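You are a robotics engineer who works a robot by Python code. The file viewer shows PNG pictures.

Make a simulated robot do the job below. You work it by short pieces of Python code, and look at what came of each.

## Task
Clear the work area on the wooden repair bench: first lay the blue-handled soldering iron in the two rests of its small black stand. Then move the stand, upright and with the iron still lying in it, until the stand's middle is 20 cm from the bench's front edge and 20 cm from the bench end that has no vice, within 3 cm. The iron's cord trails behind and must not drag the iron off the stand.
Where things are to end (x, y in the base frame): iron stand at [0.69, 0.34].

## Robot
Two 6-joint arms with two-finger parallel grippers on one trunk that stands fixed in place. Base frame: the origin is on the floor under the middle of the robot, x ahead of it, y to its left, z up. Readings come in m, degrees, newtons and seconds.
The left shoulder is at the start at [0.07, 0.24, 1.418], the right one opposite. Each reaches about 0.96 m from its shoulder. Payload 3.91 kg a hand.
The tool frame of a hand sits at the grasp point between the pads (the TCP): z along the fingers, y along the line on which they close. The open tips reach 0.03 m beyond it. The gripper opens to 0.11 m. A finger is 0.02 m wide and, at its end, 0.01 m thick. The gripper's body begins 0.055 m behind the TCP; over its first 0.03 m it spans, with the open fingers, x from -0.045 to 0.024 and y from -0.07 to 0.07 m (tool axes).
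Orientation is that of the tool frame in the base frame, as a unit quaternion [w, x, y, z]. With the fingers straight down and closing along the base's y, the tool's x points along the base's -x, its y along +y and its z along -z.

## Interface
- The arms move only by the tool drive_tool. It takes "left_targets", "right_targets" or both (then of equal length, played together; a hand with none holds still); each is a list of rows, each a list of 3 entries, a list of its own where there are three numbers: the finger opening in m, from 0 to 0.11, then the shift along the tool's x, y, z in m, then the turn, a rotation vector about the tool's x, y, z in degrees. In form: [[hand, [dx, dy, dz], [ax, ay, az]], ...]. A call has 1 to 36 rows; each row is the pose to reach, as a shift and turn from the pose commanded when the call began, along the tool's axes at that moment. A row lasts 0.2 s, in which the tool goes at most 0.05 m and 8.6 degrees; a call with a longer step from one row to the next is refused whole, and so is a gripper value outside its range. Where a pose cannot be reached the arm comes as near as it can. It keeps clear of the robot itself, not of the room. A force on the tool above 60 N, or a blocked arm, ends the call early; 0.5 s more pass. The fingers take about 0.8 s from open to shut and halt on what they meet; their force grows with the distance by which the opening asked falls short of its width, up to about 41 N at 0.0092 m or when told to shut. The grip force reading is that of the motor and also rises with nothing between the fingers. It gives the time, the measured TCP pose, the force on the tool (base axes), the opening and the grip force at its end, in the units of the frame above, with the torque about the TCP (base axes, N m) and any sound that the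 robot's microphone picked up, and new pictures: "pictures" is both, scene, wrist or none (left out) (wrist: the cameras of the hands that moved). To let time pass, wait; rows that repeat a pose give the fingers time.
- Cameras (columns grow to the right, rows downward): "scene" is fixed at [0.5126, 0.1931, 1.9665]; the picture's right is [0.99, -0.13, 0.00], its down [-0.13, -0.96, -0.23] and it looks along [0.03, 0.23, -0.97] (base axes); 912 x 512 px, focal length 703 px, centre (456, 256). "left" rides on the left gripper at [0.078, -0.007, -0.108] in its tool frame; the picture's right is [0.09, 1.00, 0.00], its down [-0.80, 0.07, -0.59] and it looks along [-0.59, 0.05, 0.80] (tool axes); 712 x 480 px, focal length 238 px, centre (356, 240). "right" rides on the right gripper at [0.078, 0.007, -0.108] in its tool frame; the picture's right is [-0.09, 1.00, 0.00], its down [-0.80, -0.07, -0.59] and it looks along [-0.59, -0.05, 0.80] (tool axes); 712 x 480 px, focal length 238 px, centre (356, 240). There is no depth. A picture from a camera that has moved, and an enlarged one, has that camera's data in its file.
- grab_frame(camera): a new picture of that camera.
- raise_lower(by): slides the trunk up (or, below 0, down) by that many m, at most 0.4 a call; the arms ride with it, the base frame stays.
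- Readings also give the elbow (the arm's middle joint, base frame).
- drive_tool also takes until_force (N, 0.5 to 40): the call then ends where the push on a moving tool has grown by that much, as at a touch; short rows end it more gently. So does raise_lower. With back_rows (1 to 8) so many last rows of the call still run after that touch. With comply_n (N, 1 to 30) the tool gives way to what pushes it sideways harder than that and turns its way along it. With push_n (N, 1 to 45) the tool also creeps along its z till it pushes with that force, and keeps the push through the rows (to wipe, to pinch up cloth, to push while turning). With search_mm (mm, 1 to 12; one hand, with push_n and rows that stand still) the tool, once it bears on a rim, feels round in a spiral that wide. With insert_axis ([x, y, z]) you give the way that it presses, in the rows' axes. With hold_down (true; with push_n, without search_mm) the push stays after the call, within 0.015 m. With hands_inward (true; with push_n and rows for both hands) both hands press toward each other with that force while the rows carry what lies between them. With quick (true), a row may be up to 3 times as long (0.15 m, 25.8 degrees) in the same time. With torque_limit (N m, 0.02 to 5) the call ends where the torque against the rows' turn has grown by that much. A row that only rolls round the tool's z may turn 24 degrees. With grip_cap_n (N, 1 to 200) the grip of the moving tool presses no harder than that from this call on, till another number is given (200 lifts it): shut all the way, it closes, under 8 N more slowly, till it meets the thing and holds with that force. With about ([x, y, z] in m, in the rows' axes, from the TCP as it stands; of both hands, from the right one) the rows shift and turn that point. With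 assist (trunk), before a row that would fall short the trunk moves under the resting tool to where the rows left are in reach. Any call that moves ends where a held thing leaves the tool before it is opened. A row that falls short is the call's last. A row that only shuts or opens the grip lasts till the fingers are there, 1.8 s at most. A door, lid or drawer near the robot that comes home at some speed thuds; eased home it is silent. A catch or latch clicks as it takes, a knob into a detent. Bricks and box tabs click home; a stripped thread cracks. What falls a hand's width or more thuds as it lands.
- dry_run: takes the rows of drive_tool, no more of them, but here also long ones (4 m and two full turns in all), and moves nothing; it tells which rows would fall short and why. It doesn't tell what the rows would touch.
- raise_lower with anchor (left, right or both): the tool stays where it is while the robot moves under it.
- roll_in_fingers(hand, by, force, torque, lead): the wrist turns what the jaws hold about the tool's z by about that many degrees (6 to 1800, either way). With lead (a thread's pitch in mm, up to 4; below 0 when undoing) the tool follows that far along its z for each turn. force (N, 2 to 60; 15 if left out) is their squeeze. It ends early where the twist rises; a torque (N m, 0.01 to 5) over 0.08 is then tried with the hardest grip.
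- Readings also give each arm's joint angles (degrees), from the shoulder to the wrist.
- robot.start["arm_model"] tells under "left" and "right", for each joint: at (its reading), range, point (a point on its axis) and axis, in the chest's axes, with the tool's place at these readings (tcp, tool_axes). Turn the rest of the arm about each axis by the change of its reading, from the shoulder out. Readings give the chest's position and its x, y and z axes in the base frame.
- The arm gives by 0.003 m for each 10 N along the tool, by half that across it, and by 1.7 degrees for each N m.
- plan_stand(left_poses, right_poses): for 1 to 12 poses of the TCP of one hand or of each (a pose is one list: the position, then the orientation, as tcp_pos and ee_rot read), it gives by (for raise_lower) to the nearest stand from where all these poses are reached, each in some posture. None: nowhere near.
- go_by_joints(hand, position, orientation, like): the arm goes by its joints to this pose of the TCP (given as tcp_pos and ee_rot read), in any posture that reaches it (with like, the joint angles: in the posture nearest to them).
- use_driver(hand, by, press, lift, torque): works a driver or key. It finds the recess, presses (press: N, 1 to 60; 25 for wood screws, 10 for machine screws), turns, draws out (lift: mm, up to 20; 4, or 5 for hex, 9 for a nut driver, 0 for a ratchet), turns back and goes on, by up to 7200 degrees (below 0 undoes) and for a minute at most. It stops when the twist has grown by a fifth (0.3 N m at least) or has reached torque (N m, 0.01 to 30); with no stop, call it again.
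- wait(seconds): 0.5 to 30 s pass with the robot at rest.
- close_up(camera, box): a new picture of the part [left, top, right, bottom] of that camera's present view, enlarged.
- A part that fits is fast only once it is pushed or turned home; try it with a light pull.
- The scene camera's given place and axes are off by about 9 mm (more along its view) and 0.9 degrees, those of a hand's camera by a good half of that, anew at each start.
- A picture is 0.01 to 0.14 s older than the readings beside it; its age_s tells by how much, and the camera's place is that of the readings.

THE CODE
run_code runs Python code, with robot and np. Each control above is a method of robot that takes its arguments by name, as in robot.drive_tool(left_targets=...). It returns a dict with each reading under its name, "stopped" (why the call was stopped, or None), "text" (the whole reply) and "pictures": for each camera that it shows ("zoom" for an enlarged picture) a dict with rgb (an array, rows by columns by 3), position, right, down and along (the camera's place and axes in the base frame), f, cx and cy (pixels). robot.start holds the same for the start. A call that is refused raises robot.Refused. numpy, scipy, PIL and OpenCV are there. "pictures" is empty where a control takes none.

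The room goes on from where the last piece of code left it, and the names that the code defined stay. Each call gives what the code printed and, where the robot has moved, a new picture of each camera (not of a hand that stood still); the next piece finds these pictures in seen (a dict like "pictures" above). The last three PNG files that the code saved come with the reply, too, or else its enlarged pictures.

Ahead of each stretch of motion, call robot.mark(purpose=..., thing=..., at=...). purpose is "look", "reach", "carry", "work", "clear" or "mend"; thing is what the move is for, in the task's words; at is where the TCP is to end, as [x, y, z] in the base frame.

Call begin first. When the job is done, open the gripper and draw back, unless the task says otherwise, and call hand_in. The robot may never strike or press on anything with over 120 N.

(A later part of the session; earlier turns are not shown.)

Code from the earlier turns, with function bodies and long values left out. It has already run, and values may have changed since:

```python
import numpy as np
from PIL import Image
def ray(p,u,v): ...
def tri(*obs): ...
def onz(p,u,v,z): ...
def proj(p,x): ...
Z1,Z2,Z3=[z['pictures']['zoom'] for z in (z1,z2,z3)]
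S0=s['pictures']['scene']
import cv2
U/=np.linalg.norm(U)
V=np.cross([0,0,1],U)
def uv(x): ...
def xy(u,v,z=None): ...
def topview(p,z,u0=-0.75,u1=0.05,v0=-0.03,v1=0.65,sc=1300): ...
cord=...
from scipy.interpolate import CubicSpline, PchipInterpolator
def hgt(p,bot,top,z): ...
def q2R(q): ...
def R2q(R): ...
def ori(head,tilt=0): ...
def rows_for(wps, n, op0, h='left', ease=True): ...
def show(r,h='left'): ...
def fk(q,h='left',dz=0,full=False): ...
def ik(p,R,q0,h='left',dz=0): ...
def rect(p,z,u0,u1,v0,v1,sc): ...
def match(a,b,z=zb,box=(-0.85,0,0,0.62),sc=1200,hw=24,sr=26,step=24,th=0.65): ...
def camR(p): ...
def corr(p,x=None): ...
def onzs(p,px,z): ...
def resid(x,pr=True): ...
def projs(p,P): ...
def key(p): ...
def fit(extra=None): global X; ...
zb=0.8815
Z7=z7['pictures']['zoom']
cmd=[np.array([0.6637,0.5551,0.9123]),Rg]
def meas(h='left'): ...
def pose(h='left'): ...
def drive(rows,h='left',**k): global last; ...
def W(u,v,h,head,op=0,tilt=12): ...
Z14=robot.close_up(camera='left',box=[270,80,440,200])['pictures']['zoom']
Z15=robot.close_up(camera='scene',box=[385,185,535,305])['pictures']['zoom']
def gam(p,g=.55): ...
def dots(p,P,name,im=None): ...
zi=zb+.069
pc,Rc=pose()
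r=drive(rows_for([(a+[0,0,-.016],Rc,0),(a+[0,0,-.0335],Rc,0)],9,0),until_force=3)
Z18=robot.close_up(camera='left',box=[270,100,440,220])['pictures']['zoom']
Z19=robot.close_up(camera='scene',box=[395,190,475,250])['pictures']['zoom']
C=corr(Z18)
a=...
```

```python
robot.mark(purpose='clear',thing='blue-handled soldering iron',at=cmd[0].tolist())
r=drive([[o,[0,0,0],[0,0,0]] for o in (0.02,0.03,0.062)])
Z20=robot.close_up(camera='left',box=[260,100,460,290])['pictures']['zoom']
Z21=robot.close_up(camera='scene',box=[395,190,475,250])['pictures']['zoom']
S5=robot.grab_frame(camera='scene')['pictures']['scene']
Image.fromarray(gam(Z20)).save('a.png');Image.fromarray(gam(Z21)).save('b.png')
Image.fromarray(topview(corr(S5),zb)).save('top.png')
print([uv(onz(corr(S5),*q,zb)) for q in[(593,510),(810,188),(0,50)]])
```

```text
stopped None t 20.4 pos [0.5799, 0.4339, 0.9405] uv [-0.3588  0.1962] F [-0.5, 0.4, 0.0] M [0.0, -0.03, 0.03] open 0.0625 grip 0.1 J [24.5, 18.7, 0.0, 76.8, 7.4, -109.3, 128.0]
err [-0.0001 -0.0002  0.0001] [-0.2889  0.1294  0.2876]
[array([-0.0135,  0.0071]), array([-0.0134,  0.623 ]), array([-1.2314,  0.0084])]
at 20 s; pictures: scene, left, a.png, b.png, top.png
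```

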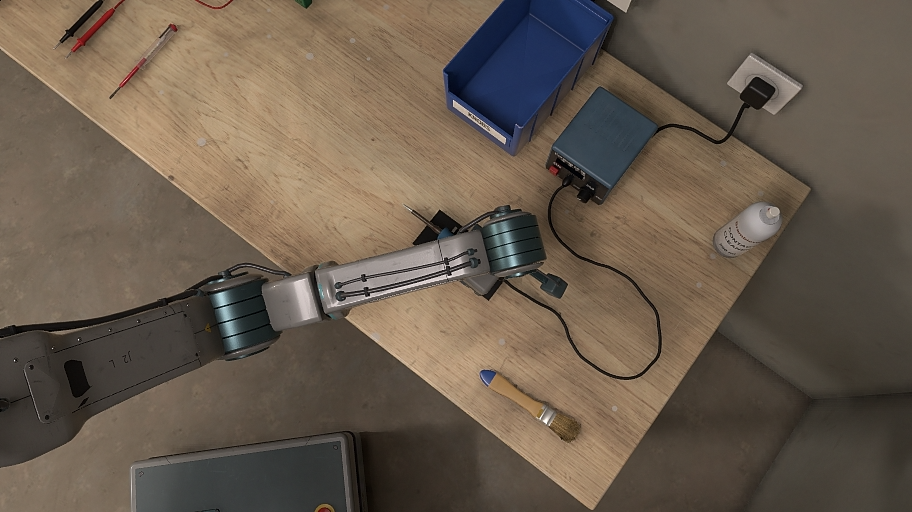

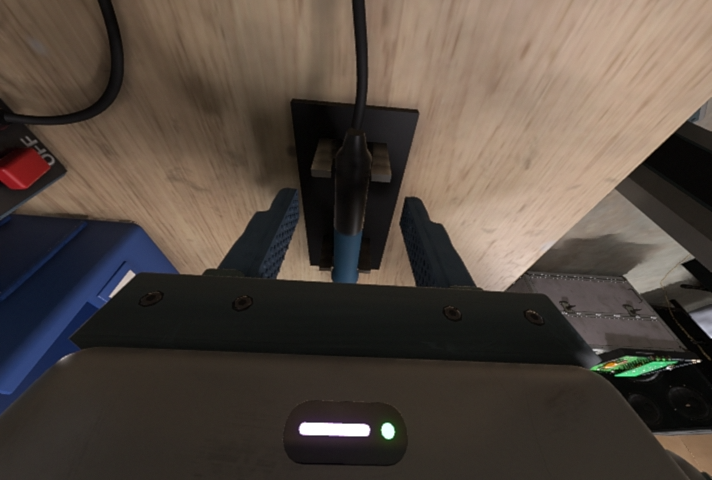

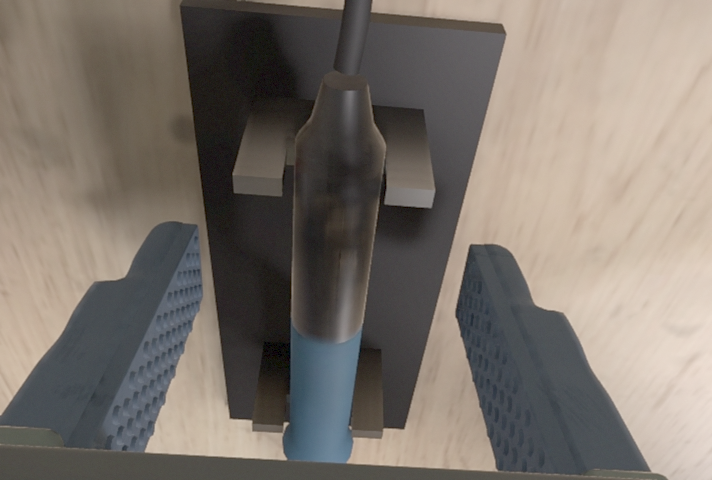

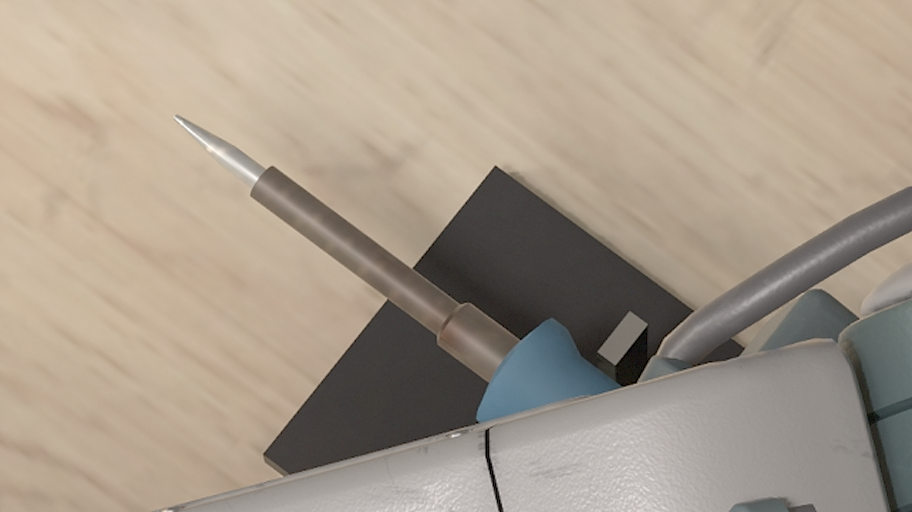

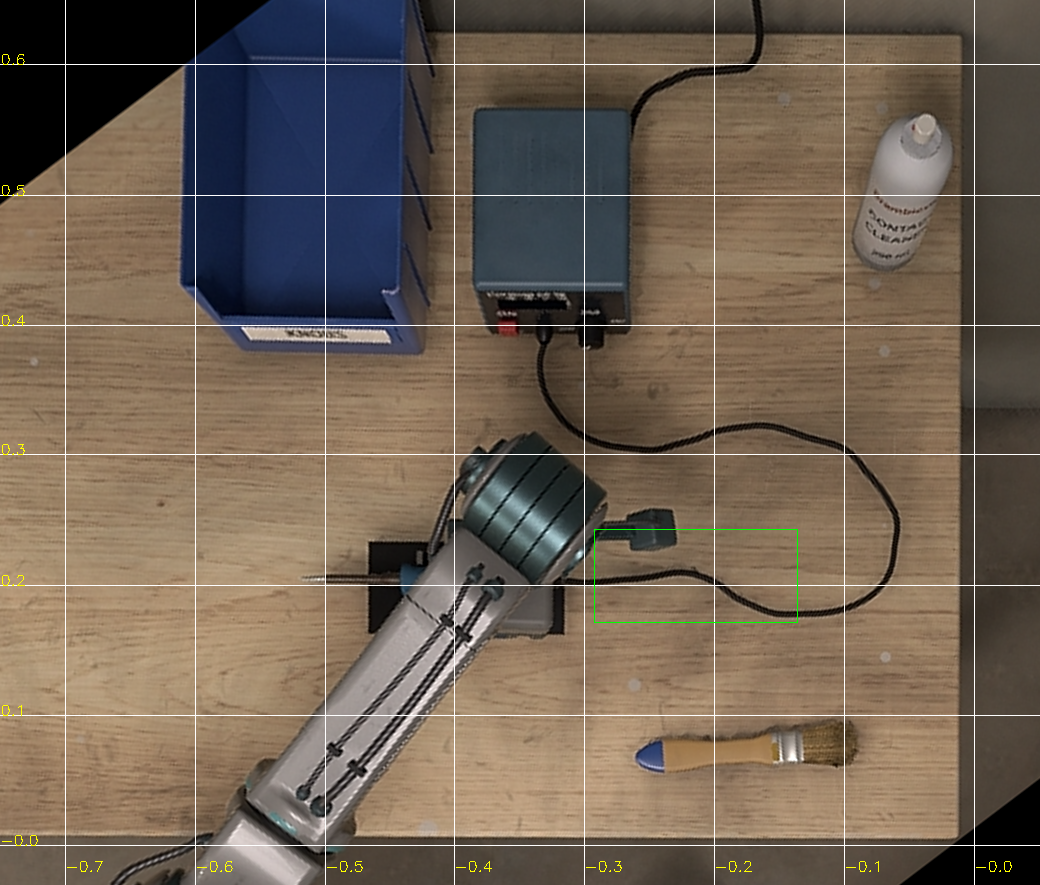

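```python
from scipy.optimize import minimize
cord0=np.array([uv(onz(corr(S0),*c,zb+.003)) for c in cord])[::-1]
now=[(563,184),(553,196),(549,215),(558,238),(578,254),(605,265),(628,277),(645,296),(658,317),(661,345),(654,362),(636,376),(615,378),(595,368),(577,352),(568,334),(561,316),(547,305),(525,294),(505,282)]
cord1=np.array([uv(onz(corr(S5),*c,zb+h)) for c,h in zip(now,[.003]*16+[.008,.018,.03,.036])])
def resamp(c,n):
    d=np.r_[0,np.cumsum(np.linalg.norm(np.diff(c,axis=0),axis=1))];return CubicSpline(d,c)(np.linspace(0,d[-1],n+1)),d[-1]
N=34
a0,Lc=resamp(cord0,N);a1,L1c=resamp(cord1,N);print(Lc,L1c,a1[-1])
ang=lambda a:np.unwrap(np.arctan2(*np.diff(a,axis=0).T[::-1]))
th0=ang(a0);ds=Lc/N
def shape(th):return a0[0]+np.cumsum(ds*np.c_[np.cos(th),np.sin(th)],0)
def step(th,end,tend,k):
    P0=shape(th)
    def f(x):
        t=np.r_[th0[0],x,tend];dk=np.diff(t-th0);P=shape(t);D=P-P0;n=np.sqrt((D**2).sum(1)+1e-9)
        E=.5*(dk**2).sum()/ds+k*ds*n.sum()+.5*2e6*((P[-1]-end)**2).sum()
        gP=k*ds*D/n[:,None];gP[-1]+=2e6*(P[-1]-end);G=np.cumsum(gP[::-1],0)[::-1]
        g=ds*(-np.sin(t)*G[:,0]+np.cos(t)*G[:,1]);g[1:]+=dk/ds;g[:-1]-=dk/ds
        return E,g[1:-1]
    r=minimize(f,th[1:-1],jac=True,method='BFGS',options=dict(maxiter=400,gtol=1e-2));return np.r_[th0[0],r.x,tend]
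def run(th,path,k):
    for e,t in path:th=step(th,np.array(e),t,k)
    return th
im=topview(corr(S5),zb,u0=-.6,u1=.15,v1=.55);F=lambda P:np.c_[(P[:,0]+.6)*1300,(.55-P[:,1])*1300].astype(np.int32)
im2=im.copy()
for k,c in [(500,(255,0,0)),(2000,(0,255,0)),(8000,(0,0,255))]:
    th=run(th0,[(a0[-1]+a*(a1[-1]-a0[-1]),th0[-1]+a*(np.pi-th0[-1])) for a in np.linspace(0,1,16)[1:]],k)
    cv2.polylines(im,[F(shape(th))],False,c,1)
    for dth,w in[(0,1),(25,2)]:
        t2=run(ang(a1),[(np.array([-.391,.197])+a*np.array([.177,.01])+.076*np.array([np.cos(np.radians(dth*a)),np.sin(np.radians(dth*a))]),np.pi+np.radians(dth*a)) for a in np.linspace(0,1,16)[1:]],k)
        cv2.polylines(im2,[F(shape(t2))],False,c,w);print(k,dth,shape(t2)[:,0].max())
Image.fromarray(im).save('a.png');Image.fromarray(im2).save('b.png')
```

```text
0.6706124136504881 0.6656898745225672 [-0.3114  0.1942]
500 0 -0.10616568563779646
500 25 -0.03443295317869266
2000 0 -0.1091178660460379
2000 25 -0.10856699857728391
8000 0 -0.04557387946371
8000 25 -0.04995608379300298
at 20 s; pictures: a.png, b.png
```

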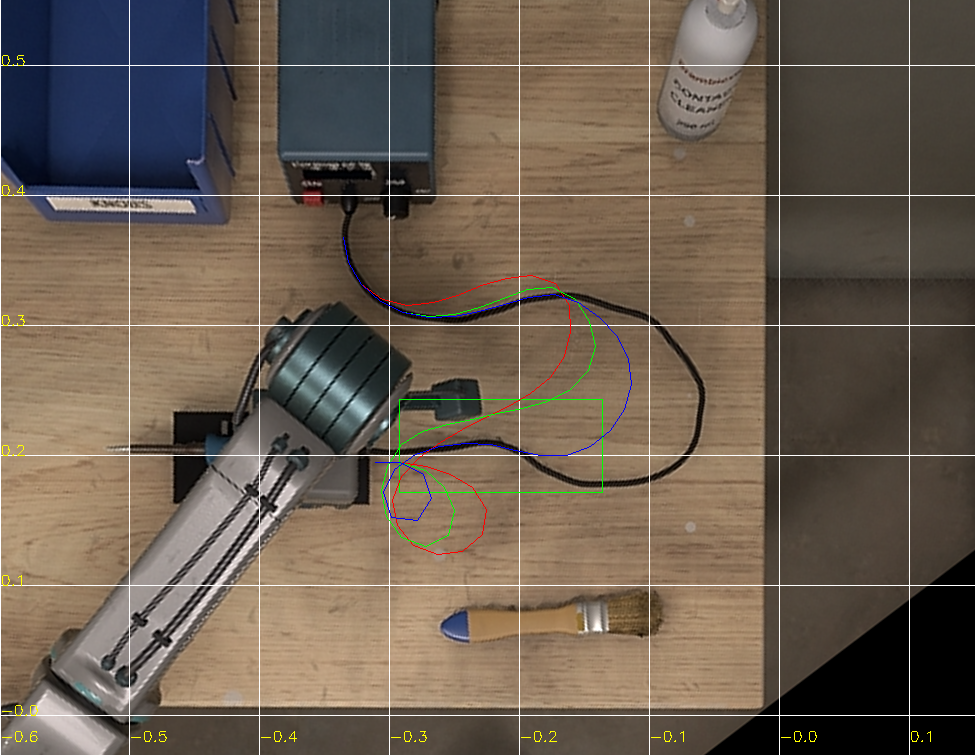

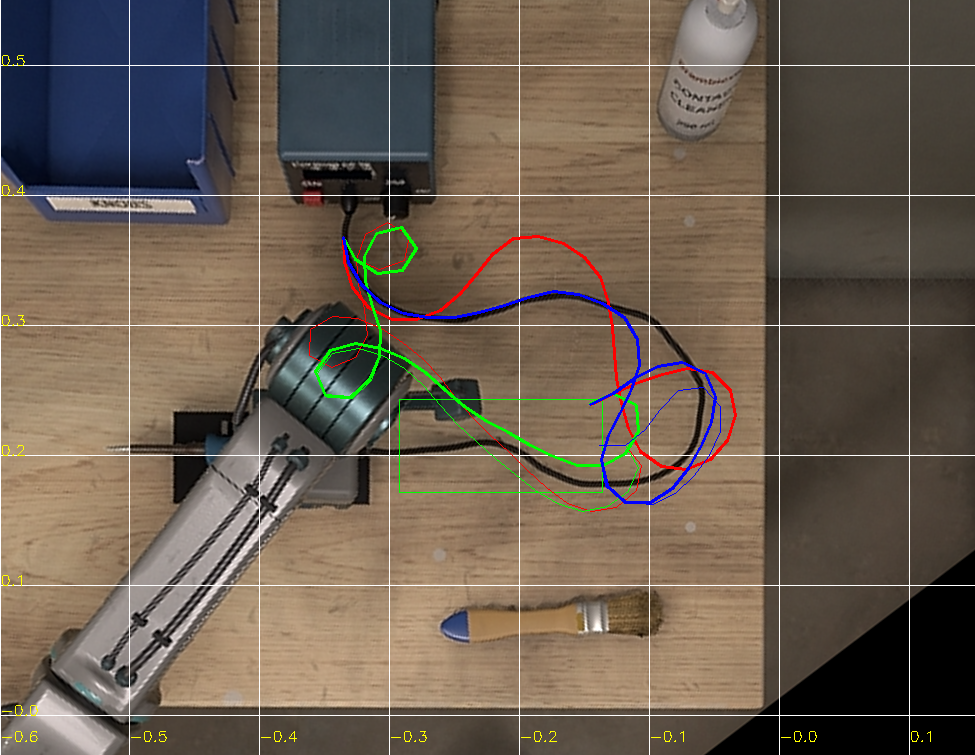

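```python
im=topview(corr(S5),zb,u0=-.6,u1=.15,v1=.55);im2=im.copy()
for k,c in [(1000,(255,0,0)),(3000,(0,255,0)),(9000,(0,0,255))]:
    th=run(th0,[(a0[-1]+a*(a1[-1]-a0[-1]),th0[-1]+a*(-np.pi-th0[-1])) for a in np.linspace(0,1,16)[1:]],k)
    cv2.polylines(im,[F(shape(th))],False,c,1)
    for dth,w in[(0,1),(22,2)]:
        t2=run(ang(a1),[(np.array([-.391,.197])+a*np.array([.177,.01])+.076*np.array([np.cos(np.radians(dth*a)),np.sin(np.radians(dth*a))]),-np.pi+np.radians(dth*a)) for a in np.linspace(0,1,16)[1:]],k)
        cv2.polylines(im2,[F(shape(t2))],False,c,w);print(k,dth,shape(t2)[:,0].max())
Image.fromarray(im).save('a.png');Image.fromarray(im2).save('b.png')
```

```text
1000 0 0.03052236672810582
1000 22 0.02770455250565179
3000 0 0.027813738059807414
3000 22 -0.025678498750433598
9000 0 -0.05704381653306473
9000 22 -0.06024992908022303
at 20 s; pictures: a.png, b.png
```

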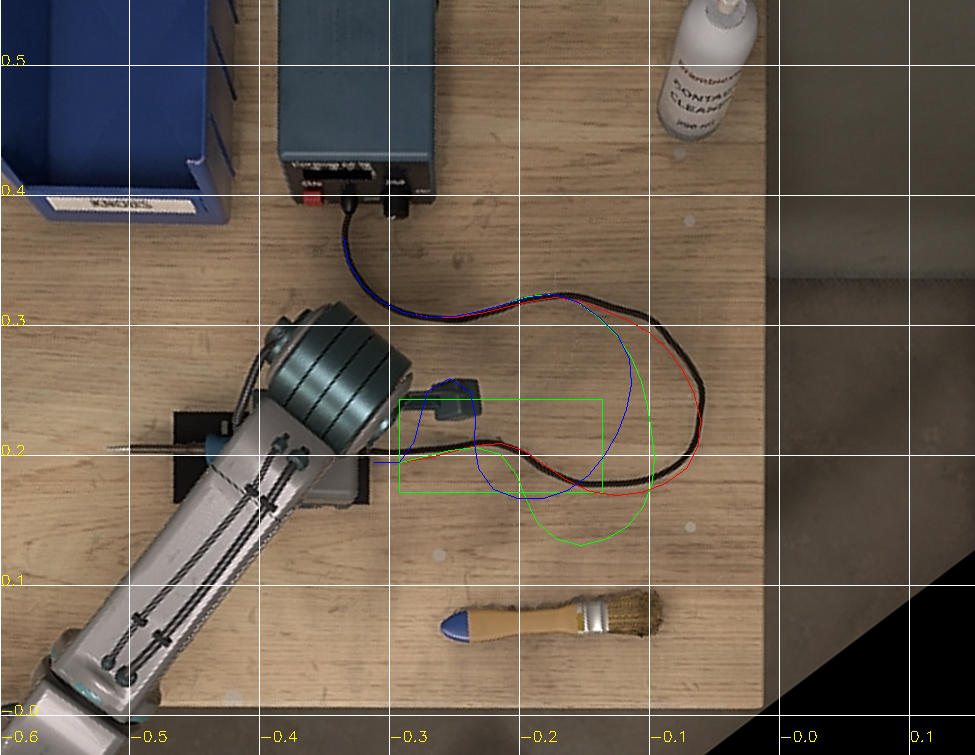

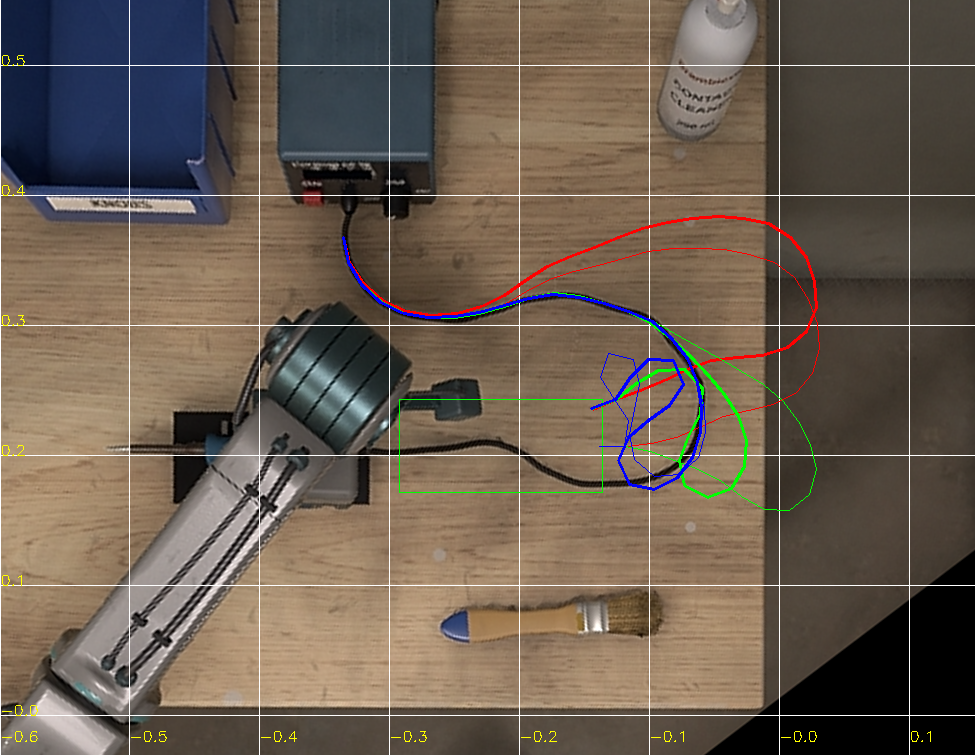

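```python
Rs=ori(135.2,0)
ps=xy(-0.4215,0.1971,zb+0.012+0.0294)
robot.mark(purpose='reach',thing='iron stand',at=ps.tolist())
r=drive(rows_for([(ps,Rs,0.062)],7,0.062))
Z22=robot.close_up(camera='left',box=[220,90,490,290])['pictures']['zoom']
pm,Rm=meas()
dots(Z22,[(pm+Rm.apply([0,y,z]),(255,0,0)) for y in(-.0203,.0203) for z in (0.001,0.0294)],'a.png')
```

```text
stopped None t 22.4 pos [0.5349, 0.4797, 0.9226] uv [-0.423   0.1972] F [-0.2, 0.4, -0.1] M [0.05, 0.0, 0.02] open 0.0625 grip 0.1 J [13.6, 30.6, 0.0, 83.9, 30.1, -97.9, 131.8]
err [-0.001   0.0011 -0.0003] [0.0873 0.2118 0.334 ]
at 22 s; pictures: scene, left, a.png
```

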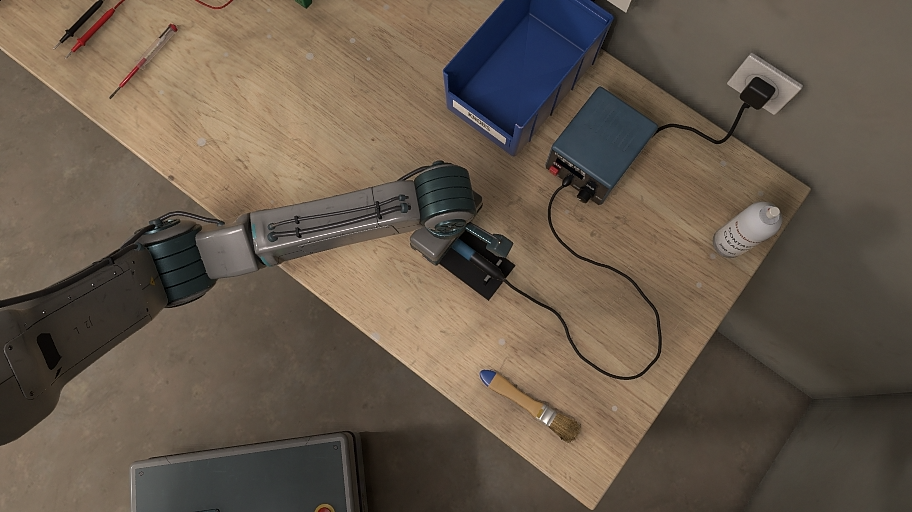

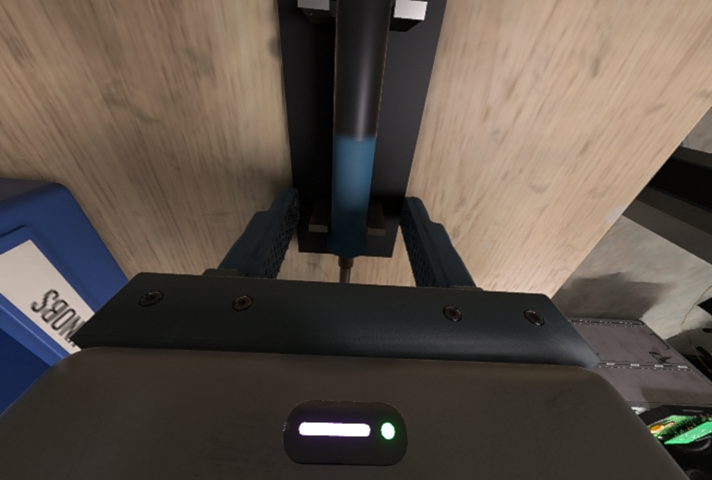

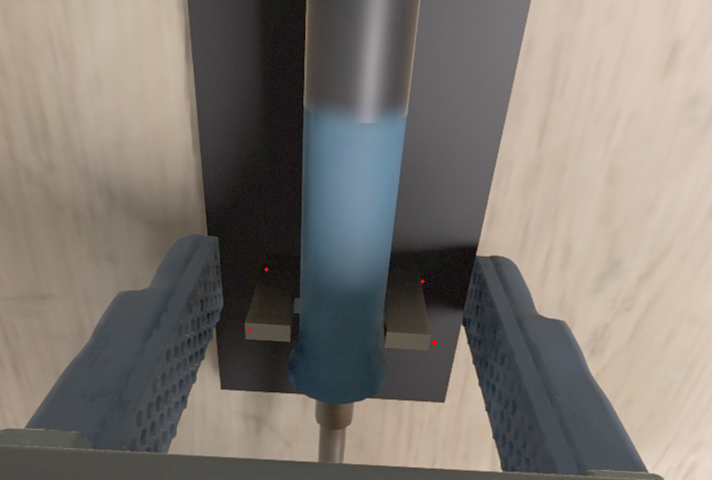

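```python
r=drive([[0.048,[0,0,0],[0,0,0]],[0,[0,0,0],[0,0,0]]],grip_cap_n=41)
pc,Rc=pose()
D=(-0.2138+0.3911)*U+(0.207-0.1973)*V
goal=pc+D
assert 0.035<r['left_opening']<0.043
L6=robot.grab_frame(camera='left')['pictures']['left']
robot.mark(purpose='carry',thing='iron stand',at=goal.tolist())
rows=rows_for([(pc+[0,0,.0045]+.02*D,Rc,0),(pc+[0,0,.005]+.55*D,Rc,0)],15,0)
r=drive(rows)
Z23=robot.close_up(camera='scene',box=[470,230,730,420])['pictures']['zoom']
```

```text
stopped None t 23.9 pos [0.5349, 0.4797, 0.9229] uv [-0.423   0.1972] F [-0.1, 0.1, 0.2] M [-0.11, -0.07, 0.05] open 0.0394 grip 40.5 J [13.7, 30.6, 0.0, 83.8, 30.2, -98.0, 131.8]
err [-0.0007  0.0008  0.0001] [-0.0885  0.0861  0.2337]
stopped stopped in row 10 (left hand): the held thing left the tool; the commanded pose is now the measured one t 26.2 pos [0.5805, 0.4419, 0.9281] uv [-0.364   0.2023] F [-0.3, 0.3, 0.1] M [0.04, 0.04, -0.05] open 0.0161 grip 40.7 J [20.6, 23.9, 0.0, 78.8, 22.9, -100.1, 130.4]
time_s: 26.2
left_tcp_pos: [0.5805, 0.4419, 0.9281]
left_ee_rot: [0.001, 0.924, -0.383, 0.0]
left_ft_force: [-0.3, 0.3, 0.1]
left_moment: [0.04, 0.04, -0.05]
left_opening: 0.0161
left_gripper_force: 40.7
left_joint angles: [20.6, 23.9, 0.0, 78.8, 22.9, -100.1, 130.4]
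left_elbow: [0.219, 0.4038, 1.0747]
right_tcp_pos: [0.7242, -0.24, 1.1009]
right_ee_rot: [-0.001, 0.0, 1.0, 0.0]
right_ft_force: [-0
at 26 s; pictures: scene, left, 052_zoom.png
```

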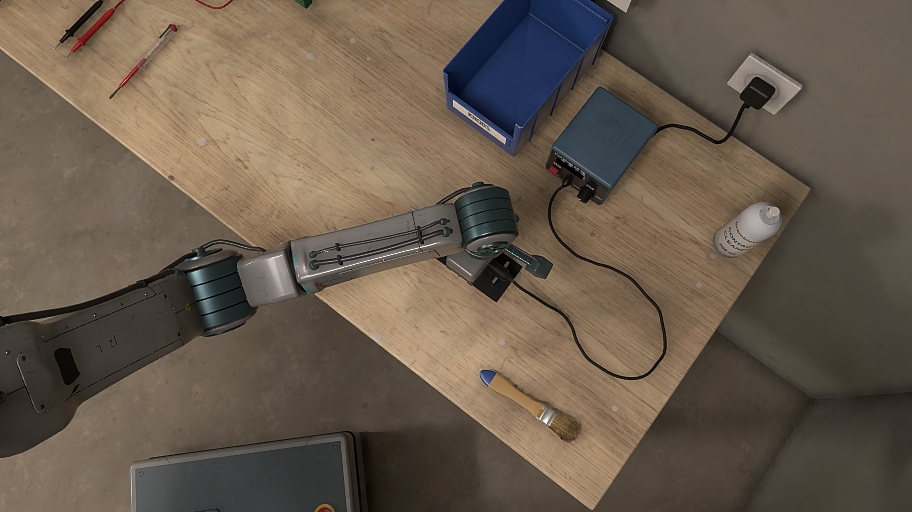

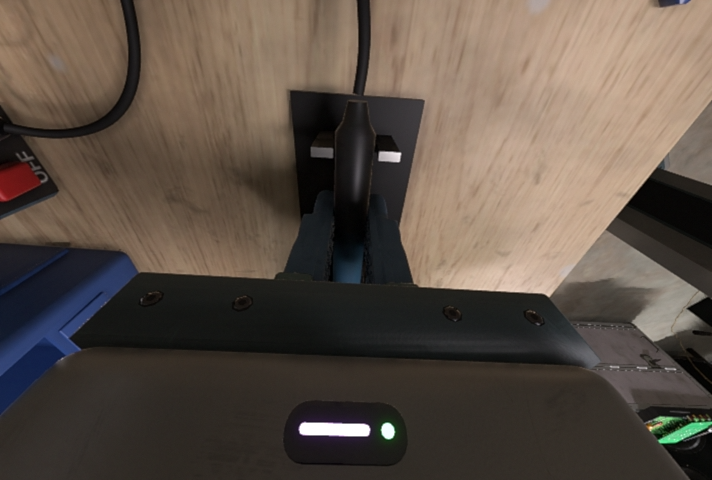

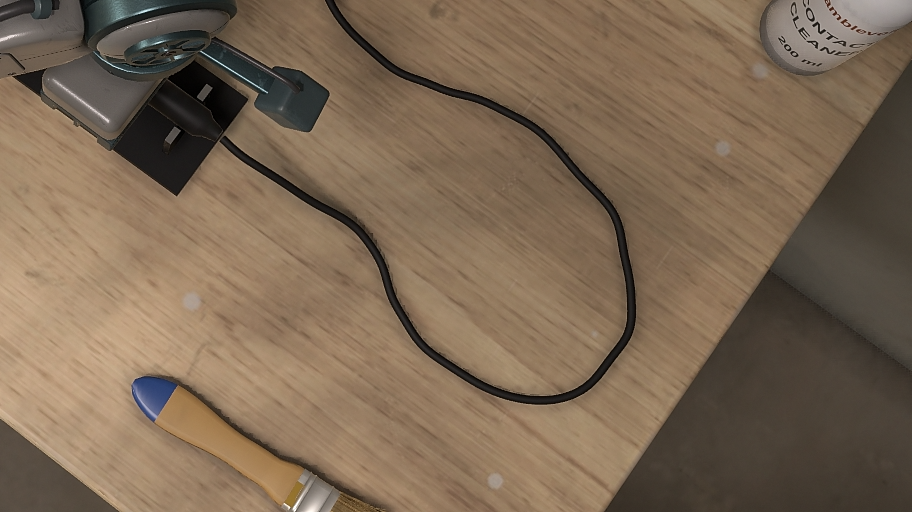

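```python
print(r['text'][400:])
Z24=robot.close_up(camera='left',box=[220,80,500,290])['pictures']['zoom']
Z25=robot.close_up(camera='scene',box=[400,195,540,310])['pictures']['zoom']
Image.fromarray(gam(L6)[0:300,200:520]).resize((960,900),Image.BICUBIC).save('c.png')
Image.fromarray(gam(Z24)).save('a.png');Image.fromarray(gam(Z25)).save('b.png')
```

```text
.3, 0.1, 0.0]
right_moment: [0.02, 0.02, -0.01]
right_opening: 0.1098
right_gripper_force: 0.0
right_joint angles: [47.8, 0.0, 0.0, 67.8, -0.1, -115.5, 0.0]
right_elbow: [0.3881, -0.241, 1.1573]
left joints allow a turn about the tool's z of: [300.0, -40.0]
trunk travel left (down, up): [-0.914, 0.026]
chest position: [0.0043, 0.0001, 1.418]
chest axes: [[1.0, 0.0001, -0.0037], [-0.0001, 1.0, -0.0004], [0.0037, 0.0004, 1.0]]
stopped in row 10 (left hand): the held thing left the tool; the commanded pose is now the measured one
at 26 s; pictures: c.png, a.png, b.png
```

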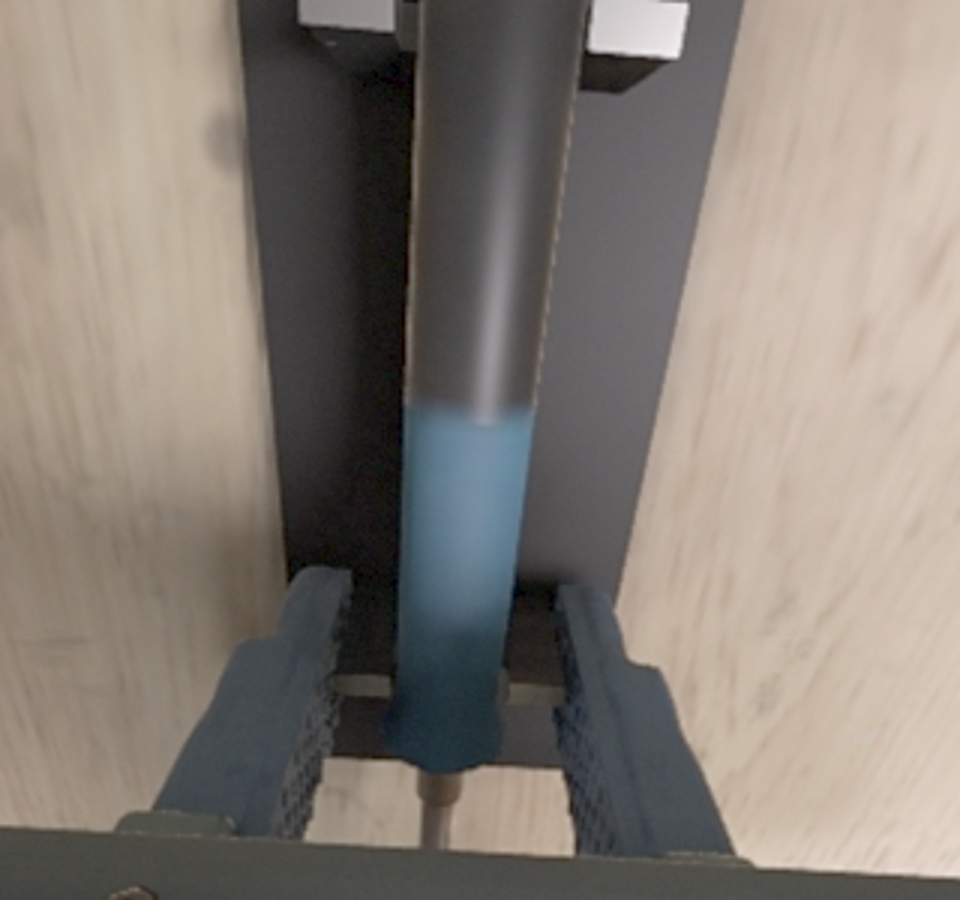

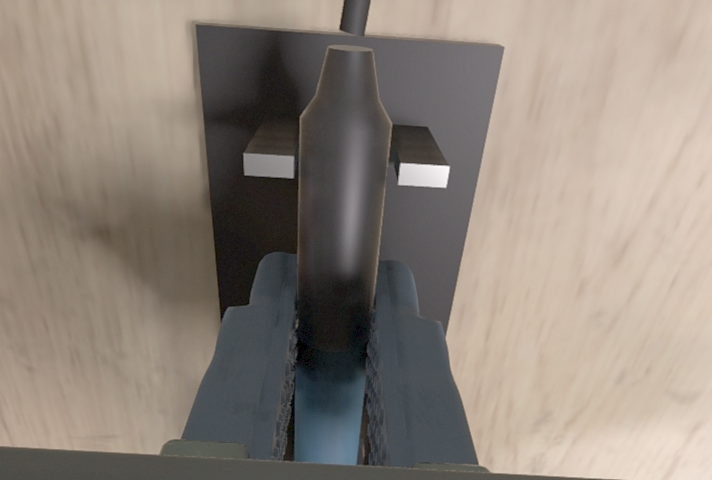

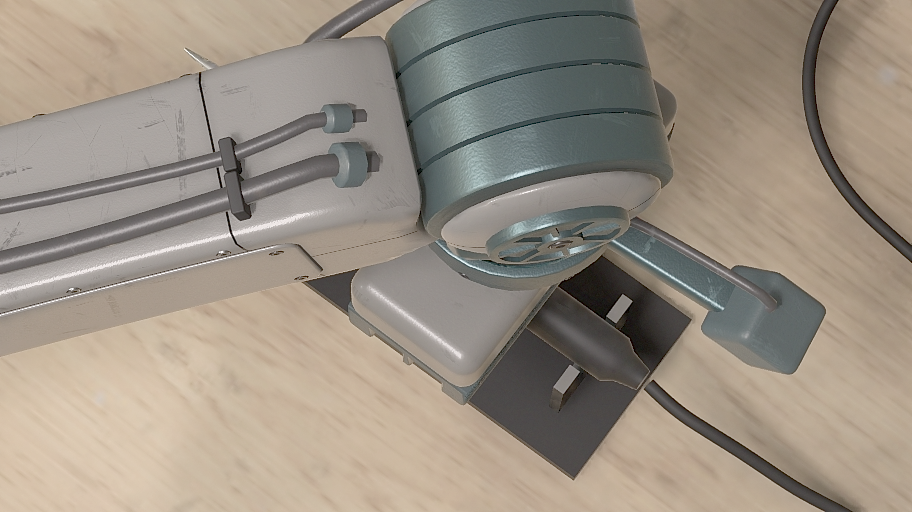

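```python
C=corr(Z24);Cs=corr(Z25)
print('plate hand',[uv(onz(C,*q,0.8866)) for q in[(196,25),(503,47),(220,318),(450,325)]])
print('plate scene',[uv(onz(Cs,*q,0.8866)) for q in[(691,320),(574,476),(307,281)]])
print('prongs hand',[uv(onz(C,*q,0.9213)) for q in[(244,164),(294,166),(399,173),(448,177)]])
print('prongs scene',[uv(onz(Cs,*q,0.9213)) for q in[(620,309),(567,379)]])
print('iron hand',[uv(onz(C,*q,0.919)) for q in[(350,48),(300,120),(391,124),(298,280),(376,284)]])
print('iron scene',[uv(onz(Cs,*q,0.919)) for q in[(644,381),(185,48)]])
C=corr(Z20)
print('before: prongs',[uv(onz(C,*q,0.9213)) for q in[(233,184),(434,199)]],'iron',[uv(onz(C,*q,0.919)) for q in[(346,81),(295,148),(385,152)]],uv(onz(corr(Z21),176,117,.919)))
print(uv(cmd[0]))
```

```text
plate hand [array([-0.306 ,  0.2374]), array([-0.3053,  0.1678]), array([-0.3823,  0.237 ]), array([-0.3799,  0.1663])]
plate scene [array([-0.3055,  0.2367]), array([-0.3053,  0.1674]), array([-0.4213,  0.1666])]
prongs hand [array([-0.3254,  0.2223]), array([-0.3251,  0.2127]), array([-0.325 ,  0.1921]), array([-0.3251,  0.1823])]
prongs scene [array([-0.3249,  0.217 ]), array([-0.3249,  0.1866])]
iron hand [array([-0.3047,  0.2032]), array([-0.3172,  0.2118]), array([-0.3167,  0.1945]), array([-0.3509,  0.2115]), array([-0.3507,  0.1938])]
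iron scene [array([-0.3039,  0.2022]), array([-0.5002,  0.2013])]
before: prongs [array([-0.337 ,  0.2177]), array([-0.337,  0.177])] iron [array([-0.3156,  0.1965]), array([-0.3294,  0.2055]), array([-0.3288,  0.188 ])] [-0.5108  0.1975]
[-0.364   0.2023]
at 26 s; pictures: none, as the robot has not moved
```

```python
pc,Rc=pose()
D=0.193*U+0.005*V;goal=pc+D
robot.mark(purpose='mend',thing='iron stand',at=pc.tolist())
r=drive([[0.021,[0,0,0],[0,0,0]],[0.026,[0,0,0],[0,0,0]]])
assert r['left_opening']>0.023
robot.mark(purpose='carry',thing='iron stand',at=goal.tolist())
r=drive(rows_for([(pc+0.027*U,Rs,0.026),(pc+0.10*U+0.002*V,Rs,0.026)],20,0.026,ease=False),until_force=12)
Z26=robot.close_up(camera='left',box=[220,80,500,290])['pictures']['zoom']
Image.fromarray(gam(Z26)).save('a.png')
```

```text
stopped None t 27.3 pos [0.5806, 0.4423, 0.9279] uv [-0.3642  0.2027] F [0.5, 0.2, -0.5] M [0.01, -0.01, 0.01] open 0.0257 grip 0.0 J [20.7, 23.8, 0.0, 78.6, 22.9, -100.2, 130.3]
err [ 0.0001  0.0004 -0.0002] [-0.2555 -0.0181 -0.0001]
stopped None t 32.1 pos [0.6534, 0.3734, 0.9286] uv [-0.264   0.2049] F [-0.3, 0.6, 1.1] M [0.0, 0.05, 0.0] open 0.0257 grip 0.1 J [31.1, 13.6, 0.0, 66.8, 12.0, -98.5, 129.6]
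err [0.0004 0.0004 0.0005] [-0.3614  0.0251  0.2282]
at 32 s; pictures: scene, left, a.png
```

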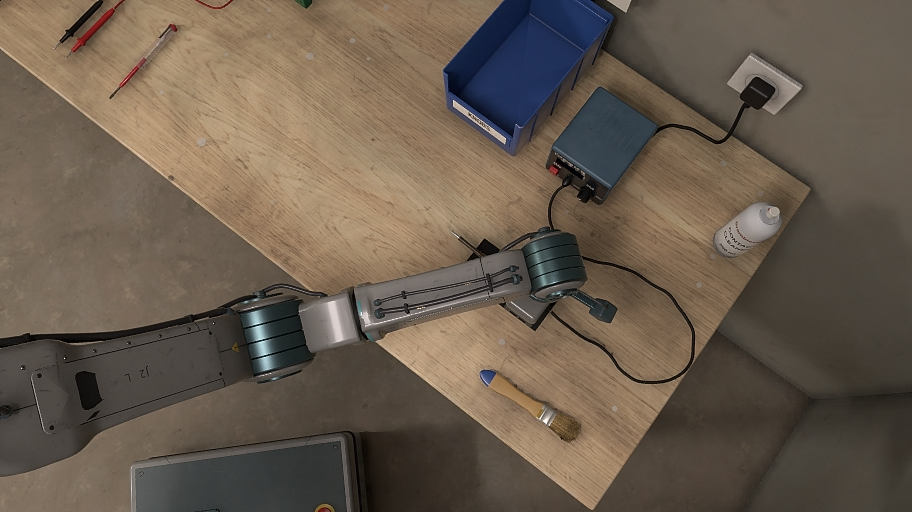

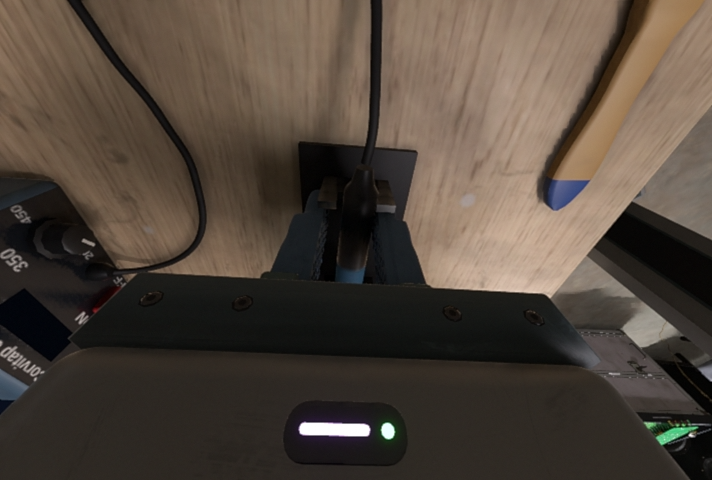

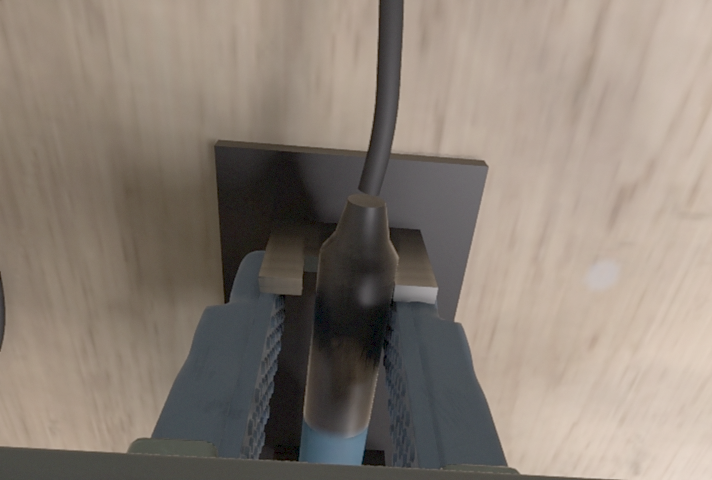

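```python
C=corr(Z26)
print('plate hand',[uv(onz(C,*q,0.8866)) for q in[(215,147),(488,166)]])
print('prongs hand',[uv(onz(C,*q,0.9213)) for q in[(260,284),(302,287),(395,293),(437,296)]])
print('iron hand',[uv(onz(C,*q,0.919)) for q in[(366,201),(319,252),(398,257),(305,410),(372,414)]])
Z27=robot.close_up(camera='scene',box=[440,215,520,275])['pictures']['zoom']
Image.fromarray(gam(Z27)).save('a.png')
Image.fromarray(topview(corr(seen['scene']),zb,u0=-.6,u1=.15,v1=.55)).save('top.png')
```

```text
plate hand [array([-0.2339,  0.2366]), array([-0.2337,  0.1667])]
prongs hand [array([-0.2534,  0.2214]), array([-0.2535,  0.2121]), array([-0.2536,  0.1911]), array([-0.2537,  0.1815])]
iron hand [array([-0.2338,  0.1994]), array([-0.2458,  0.2087]), array([-0.2458,  0.1912]), array([-0.2918,  0.2106]), array([-0.292 ,  0.1924])]
at 32 s; pictures: a.png, top.png
```

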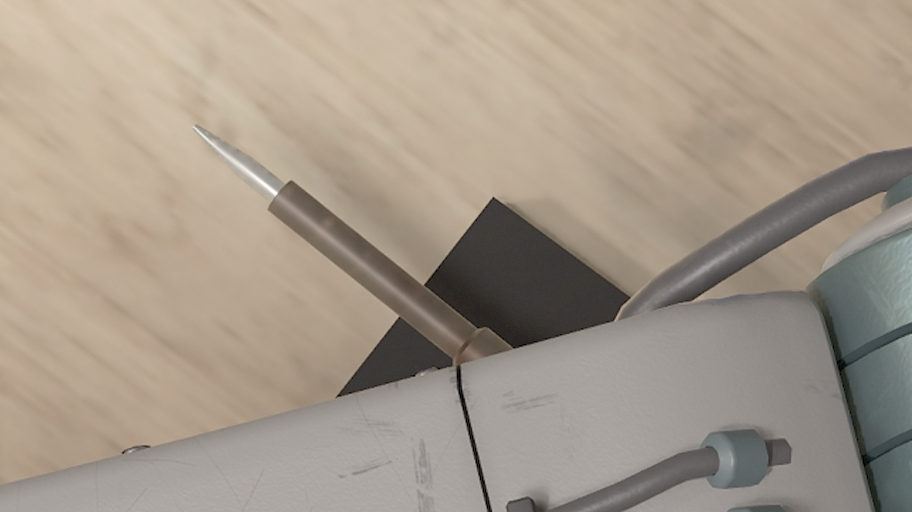

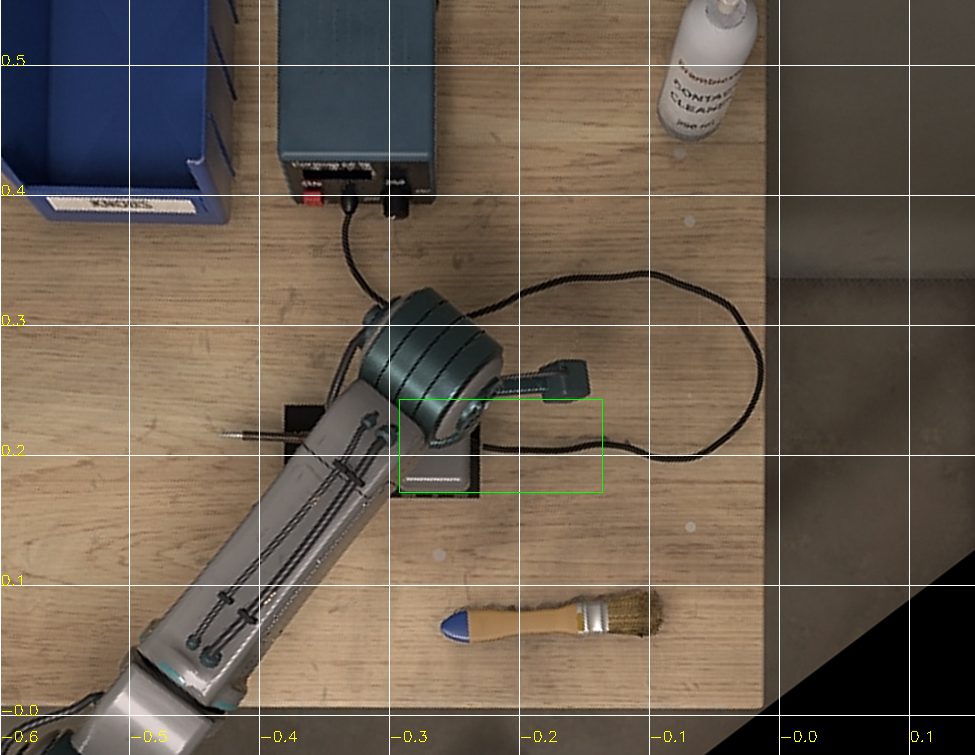

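```python
pc,Rc=pose()
goal=pc+0.093*U-0.001*V
rows=rows_for([(goal,Rs,0.026)],19,0.026,ease=False)
t=robot.dry_run(left_targets=rows)['text'];print(t)
assert 'every row' in t
robot.mark(purpose='carry',thing='iron stand',at=goal.tolist())
r=drive(rows,until_force=12)
Z28=robot.close_up(camera='left',box=[220,80,500,290])['pictures']['zoom']
Image.fromarray(gam(Z28)).save('a.png')
S6=robot.grab_frame(camera='scene')['pictures']['scene']
Image.fromarray(topview(corr(S6),zb,u0=-.6,u1=.15,v1=.55)).save('top.png')
```

```text
every row is in reach
stopped None t 36.5 pos [0.7191, 0.3065, 0.9282] uv [-0.1702  0.2034] F [-1.5, 1.8, 1.3] M [0.03, 0.0, 0.0] open 0.0257 grip 0.1 J [41.4, 5.8, 0.0, 51.1, 4.3, -92.4, 131.7]
err [ 0.0005 -0.0006 -0.    ] [-0.0437 -0.1059 -0.0273]
at 36 s; pictures: scene, left, a.png, top.png
```

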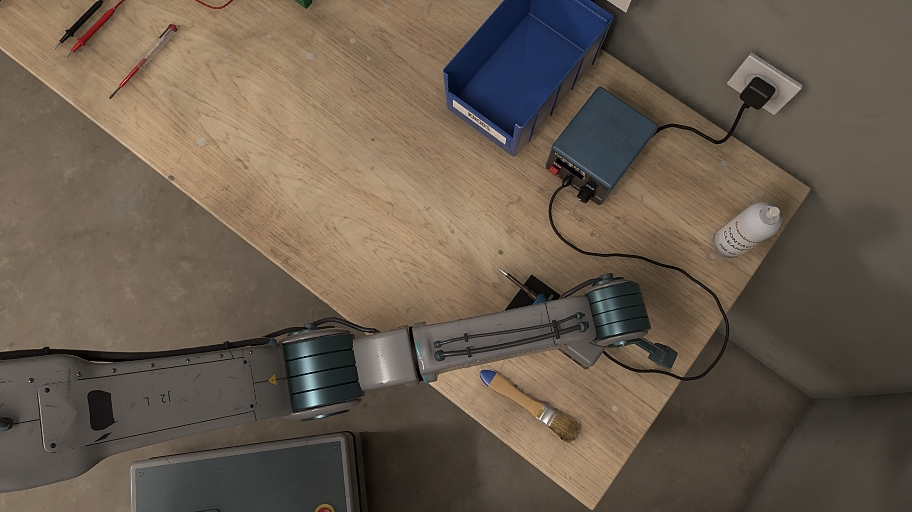

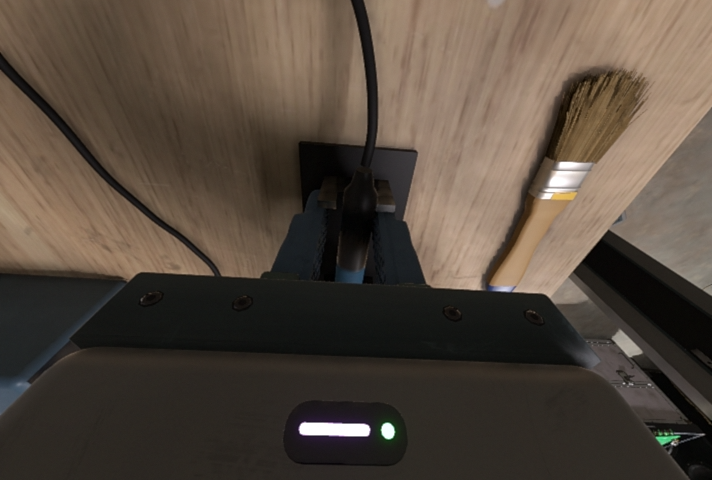

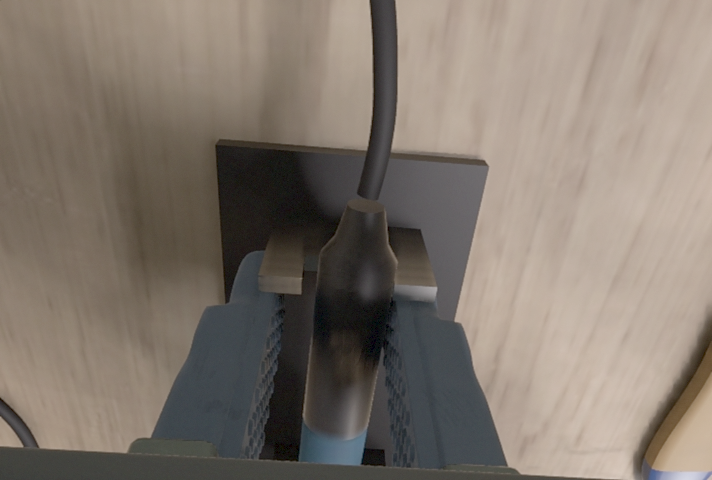

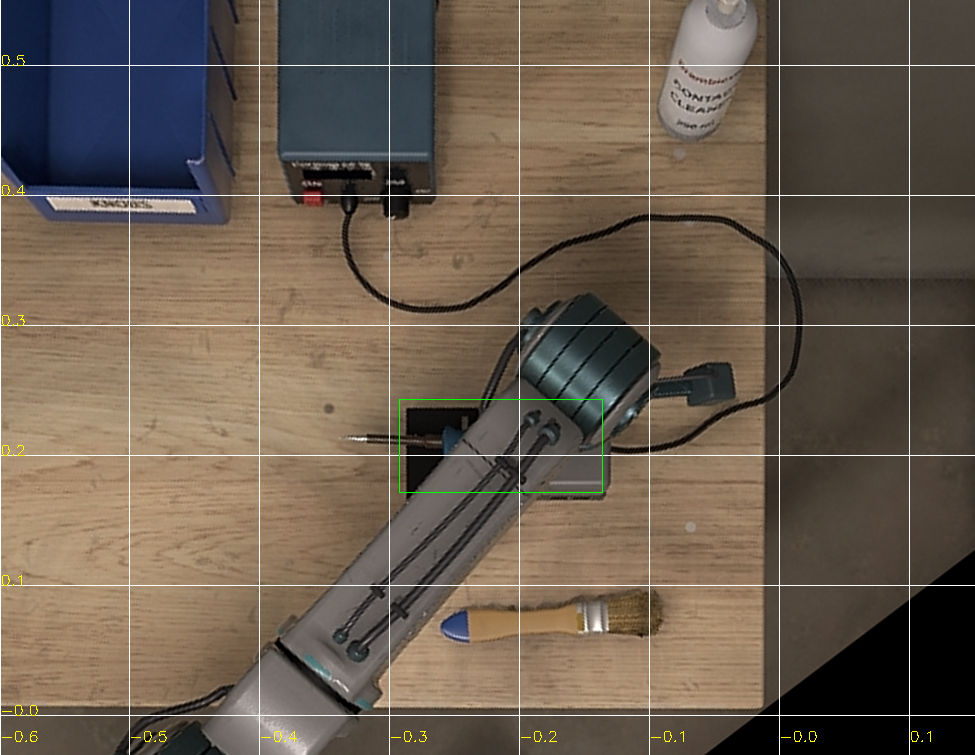

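```python
pc,Rc=pose()
end=xy(-0.36,0.19,1.05);Re=ori(120,-5)
L=lambda d:Rc.inv().apply(d).tolist()
rows=[[0.026,L(-0.003*U),[0,0,0]],[0.04,L(-0.008*U),[0,0,0]],[0.06,L(-0.013*U+[0,0,.002]),[0,0,0]],[0.08,L(-0.017*U+[0,0,.008]),[0,0,0]]]
rest=rows_for([(pc-0.017*U+[0,0,.008],Rc,.08),(pc-0.03*U+[0,0,.065],Rc,0.11),(pc-0.08*U+[0,0,.11],ori(131,-2),0.11),(end,Re,0.11)],14,0.08)
rows+=[x for x in rest if -x[1][2]>0.013]
t=robot.dry_run(left_targets=rows)['text'];print(t,np.round([x[1] for x in rows],3))
assert 'every row' in t
robot.mark(purpose='clear',thing='iron stand',at=end.tolist())
r=drive(rows)
Z29=robot.close_up(camera='scene',box=[490,255,630,365])['pictures']['zoom']
Image.fromarray(gam(Z29)).save('a.png')
S7=robot.grab_frame(camera='scene')['pictures']['scene']
Image.fromarray(topview(corr(S7),zb,u0=-.6,u1=.15,v1=.55)//2+topview(corr(S6),zb,u0=-.6,u1=.15,v1=.55)//2).save('top.png')
```

```text
every row is in reach [[-0.003  0.     0.   ]
 [-0.008  0.     0.   ]
 [-0.013  0.    -0.002]
 [-0.017  0.    -0.008]
 [-0.022  0.    -0.02 ]
 [-0.025  0.    -0.042]
 [-0.03   0.    -0.065]
 [-0.044 -0.    -0.085]
 [-0.065 -0.    -0.104]
 [-0.088  0.001 -0.112]
 [-0.11   0.003 -0.116]
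 [-0.132  0.005 -0.119]
 [-0.152  0.008 -0.12 ]
 [-0.169  0.01  -0.121]
 [-0.181  0.013 -0.122]
 [-0.189  0.014 -0.122]]
stopped None t 40.2 pos [0.5745, 0.4298, 1.0496] uv [-0.3598  0.1895] F [-0.7, 1.5, -0.4] M [0.0, 0.03, 0.01] open 0.1095 grip 0.1 J [23.4, 29.8, 0.0, 92.9, 35.4, -112.9, 123.7]
err [-0.0002 -0.0005 -0.0004] [ 0.0111  0.291  -0.0401]
at 40 s; pictures: scene, left, a.png, top.png
```

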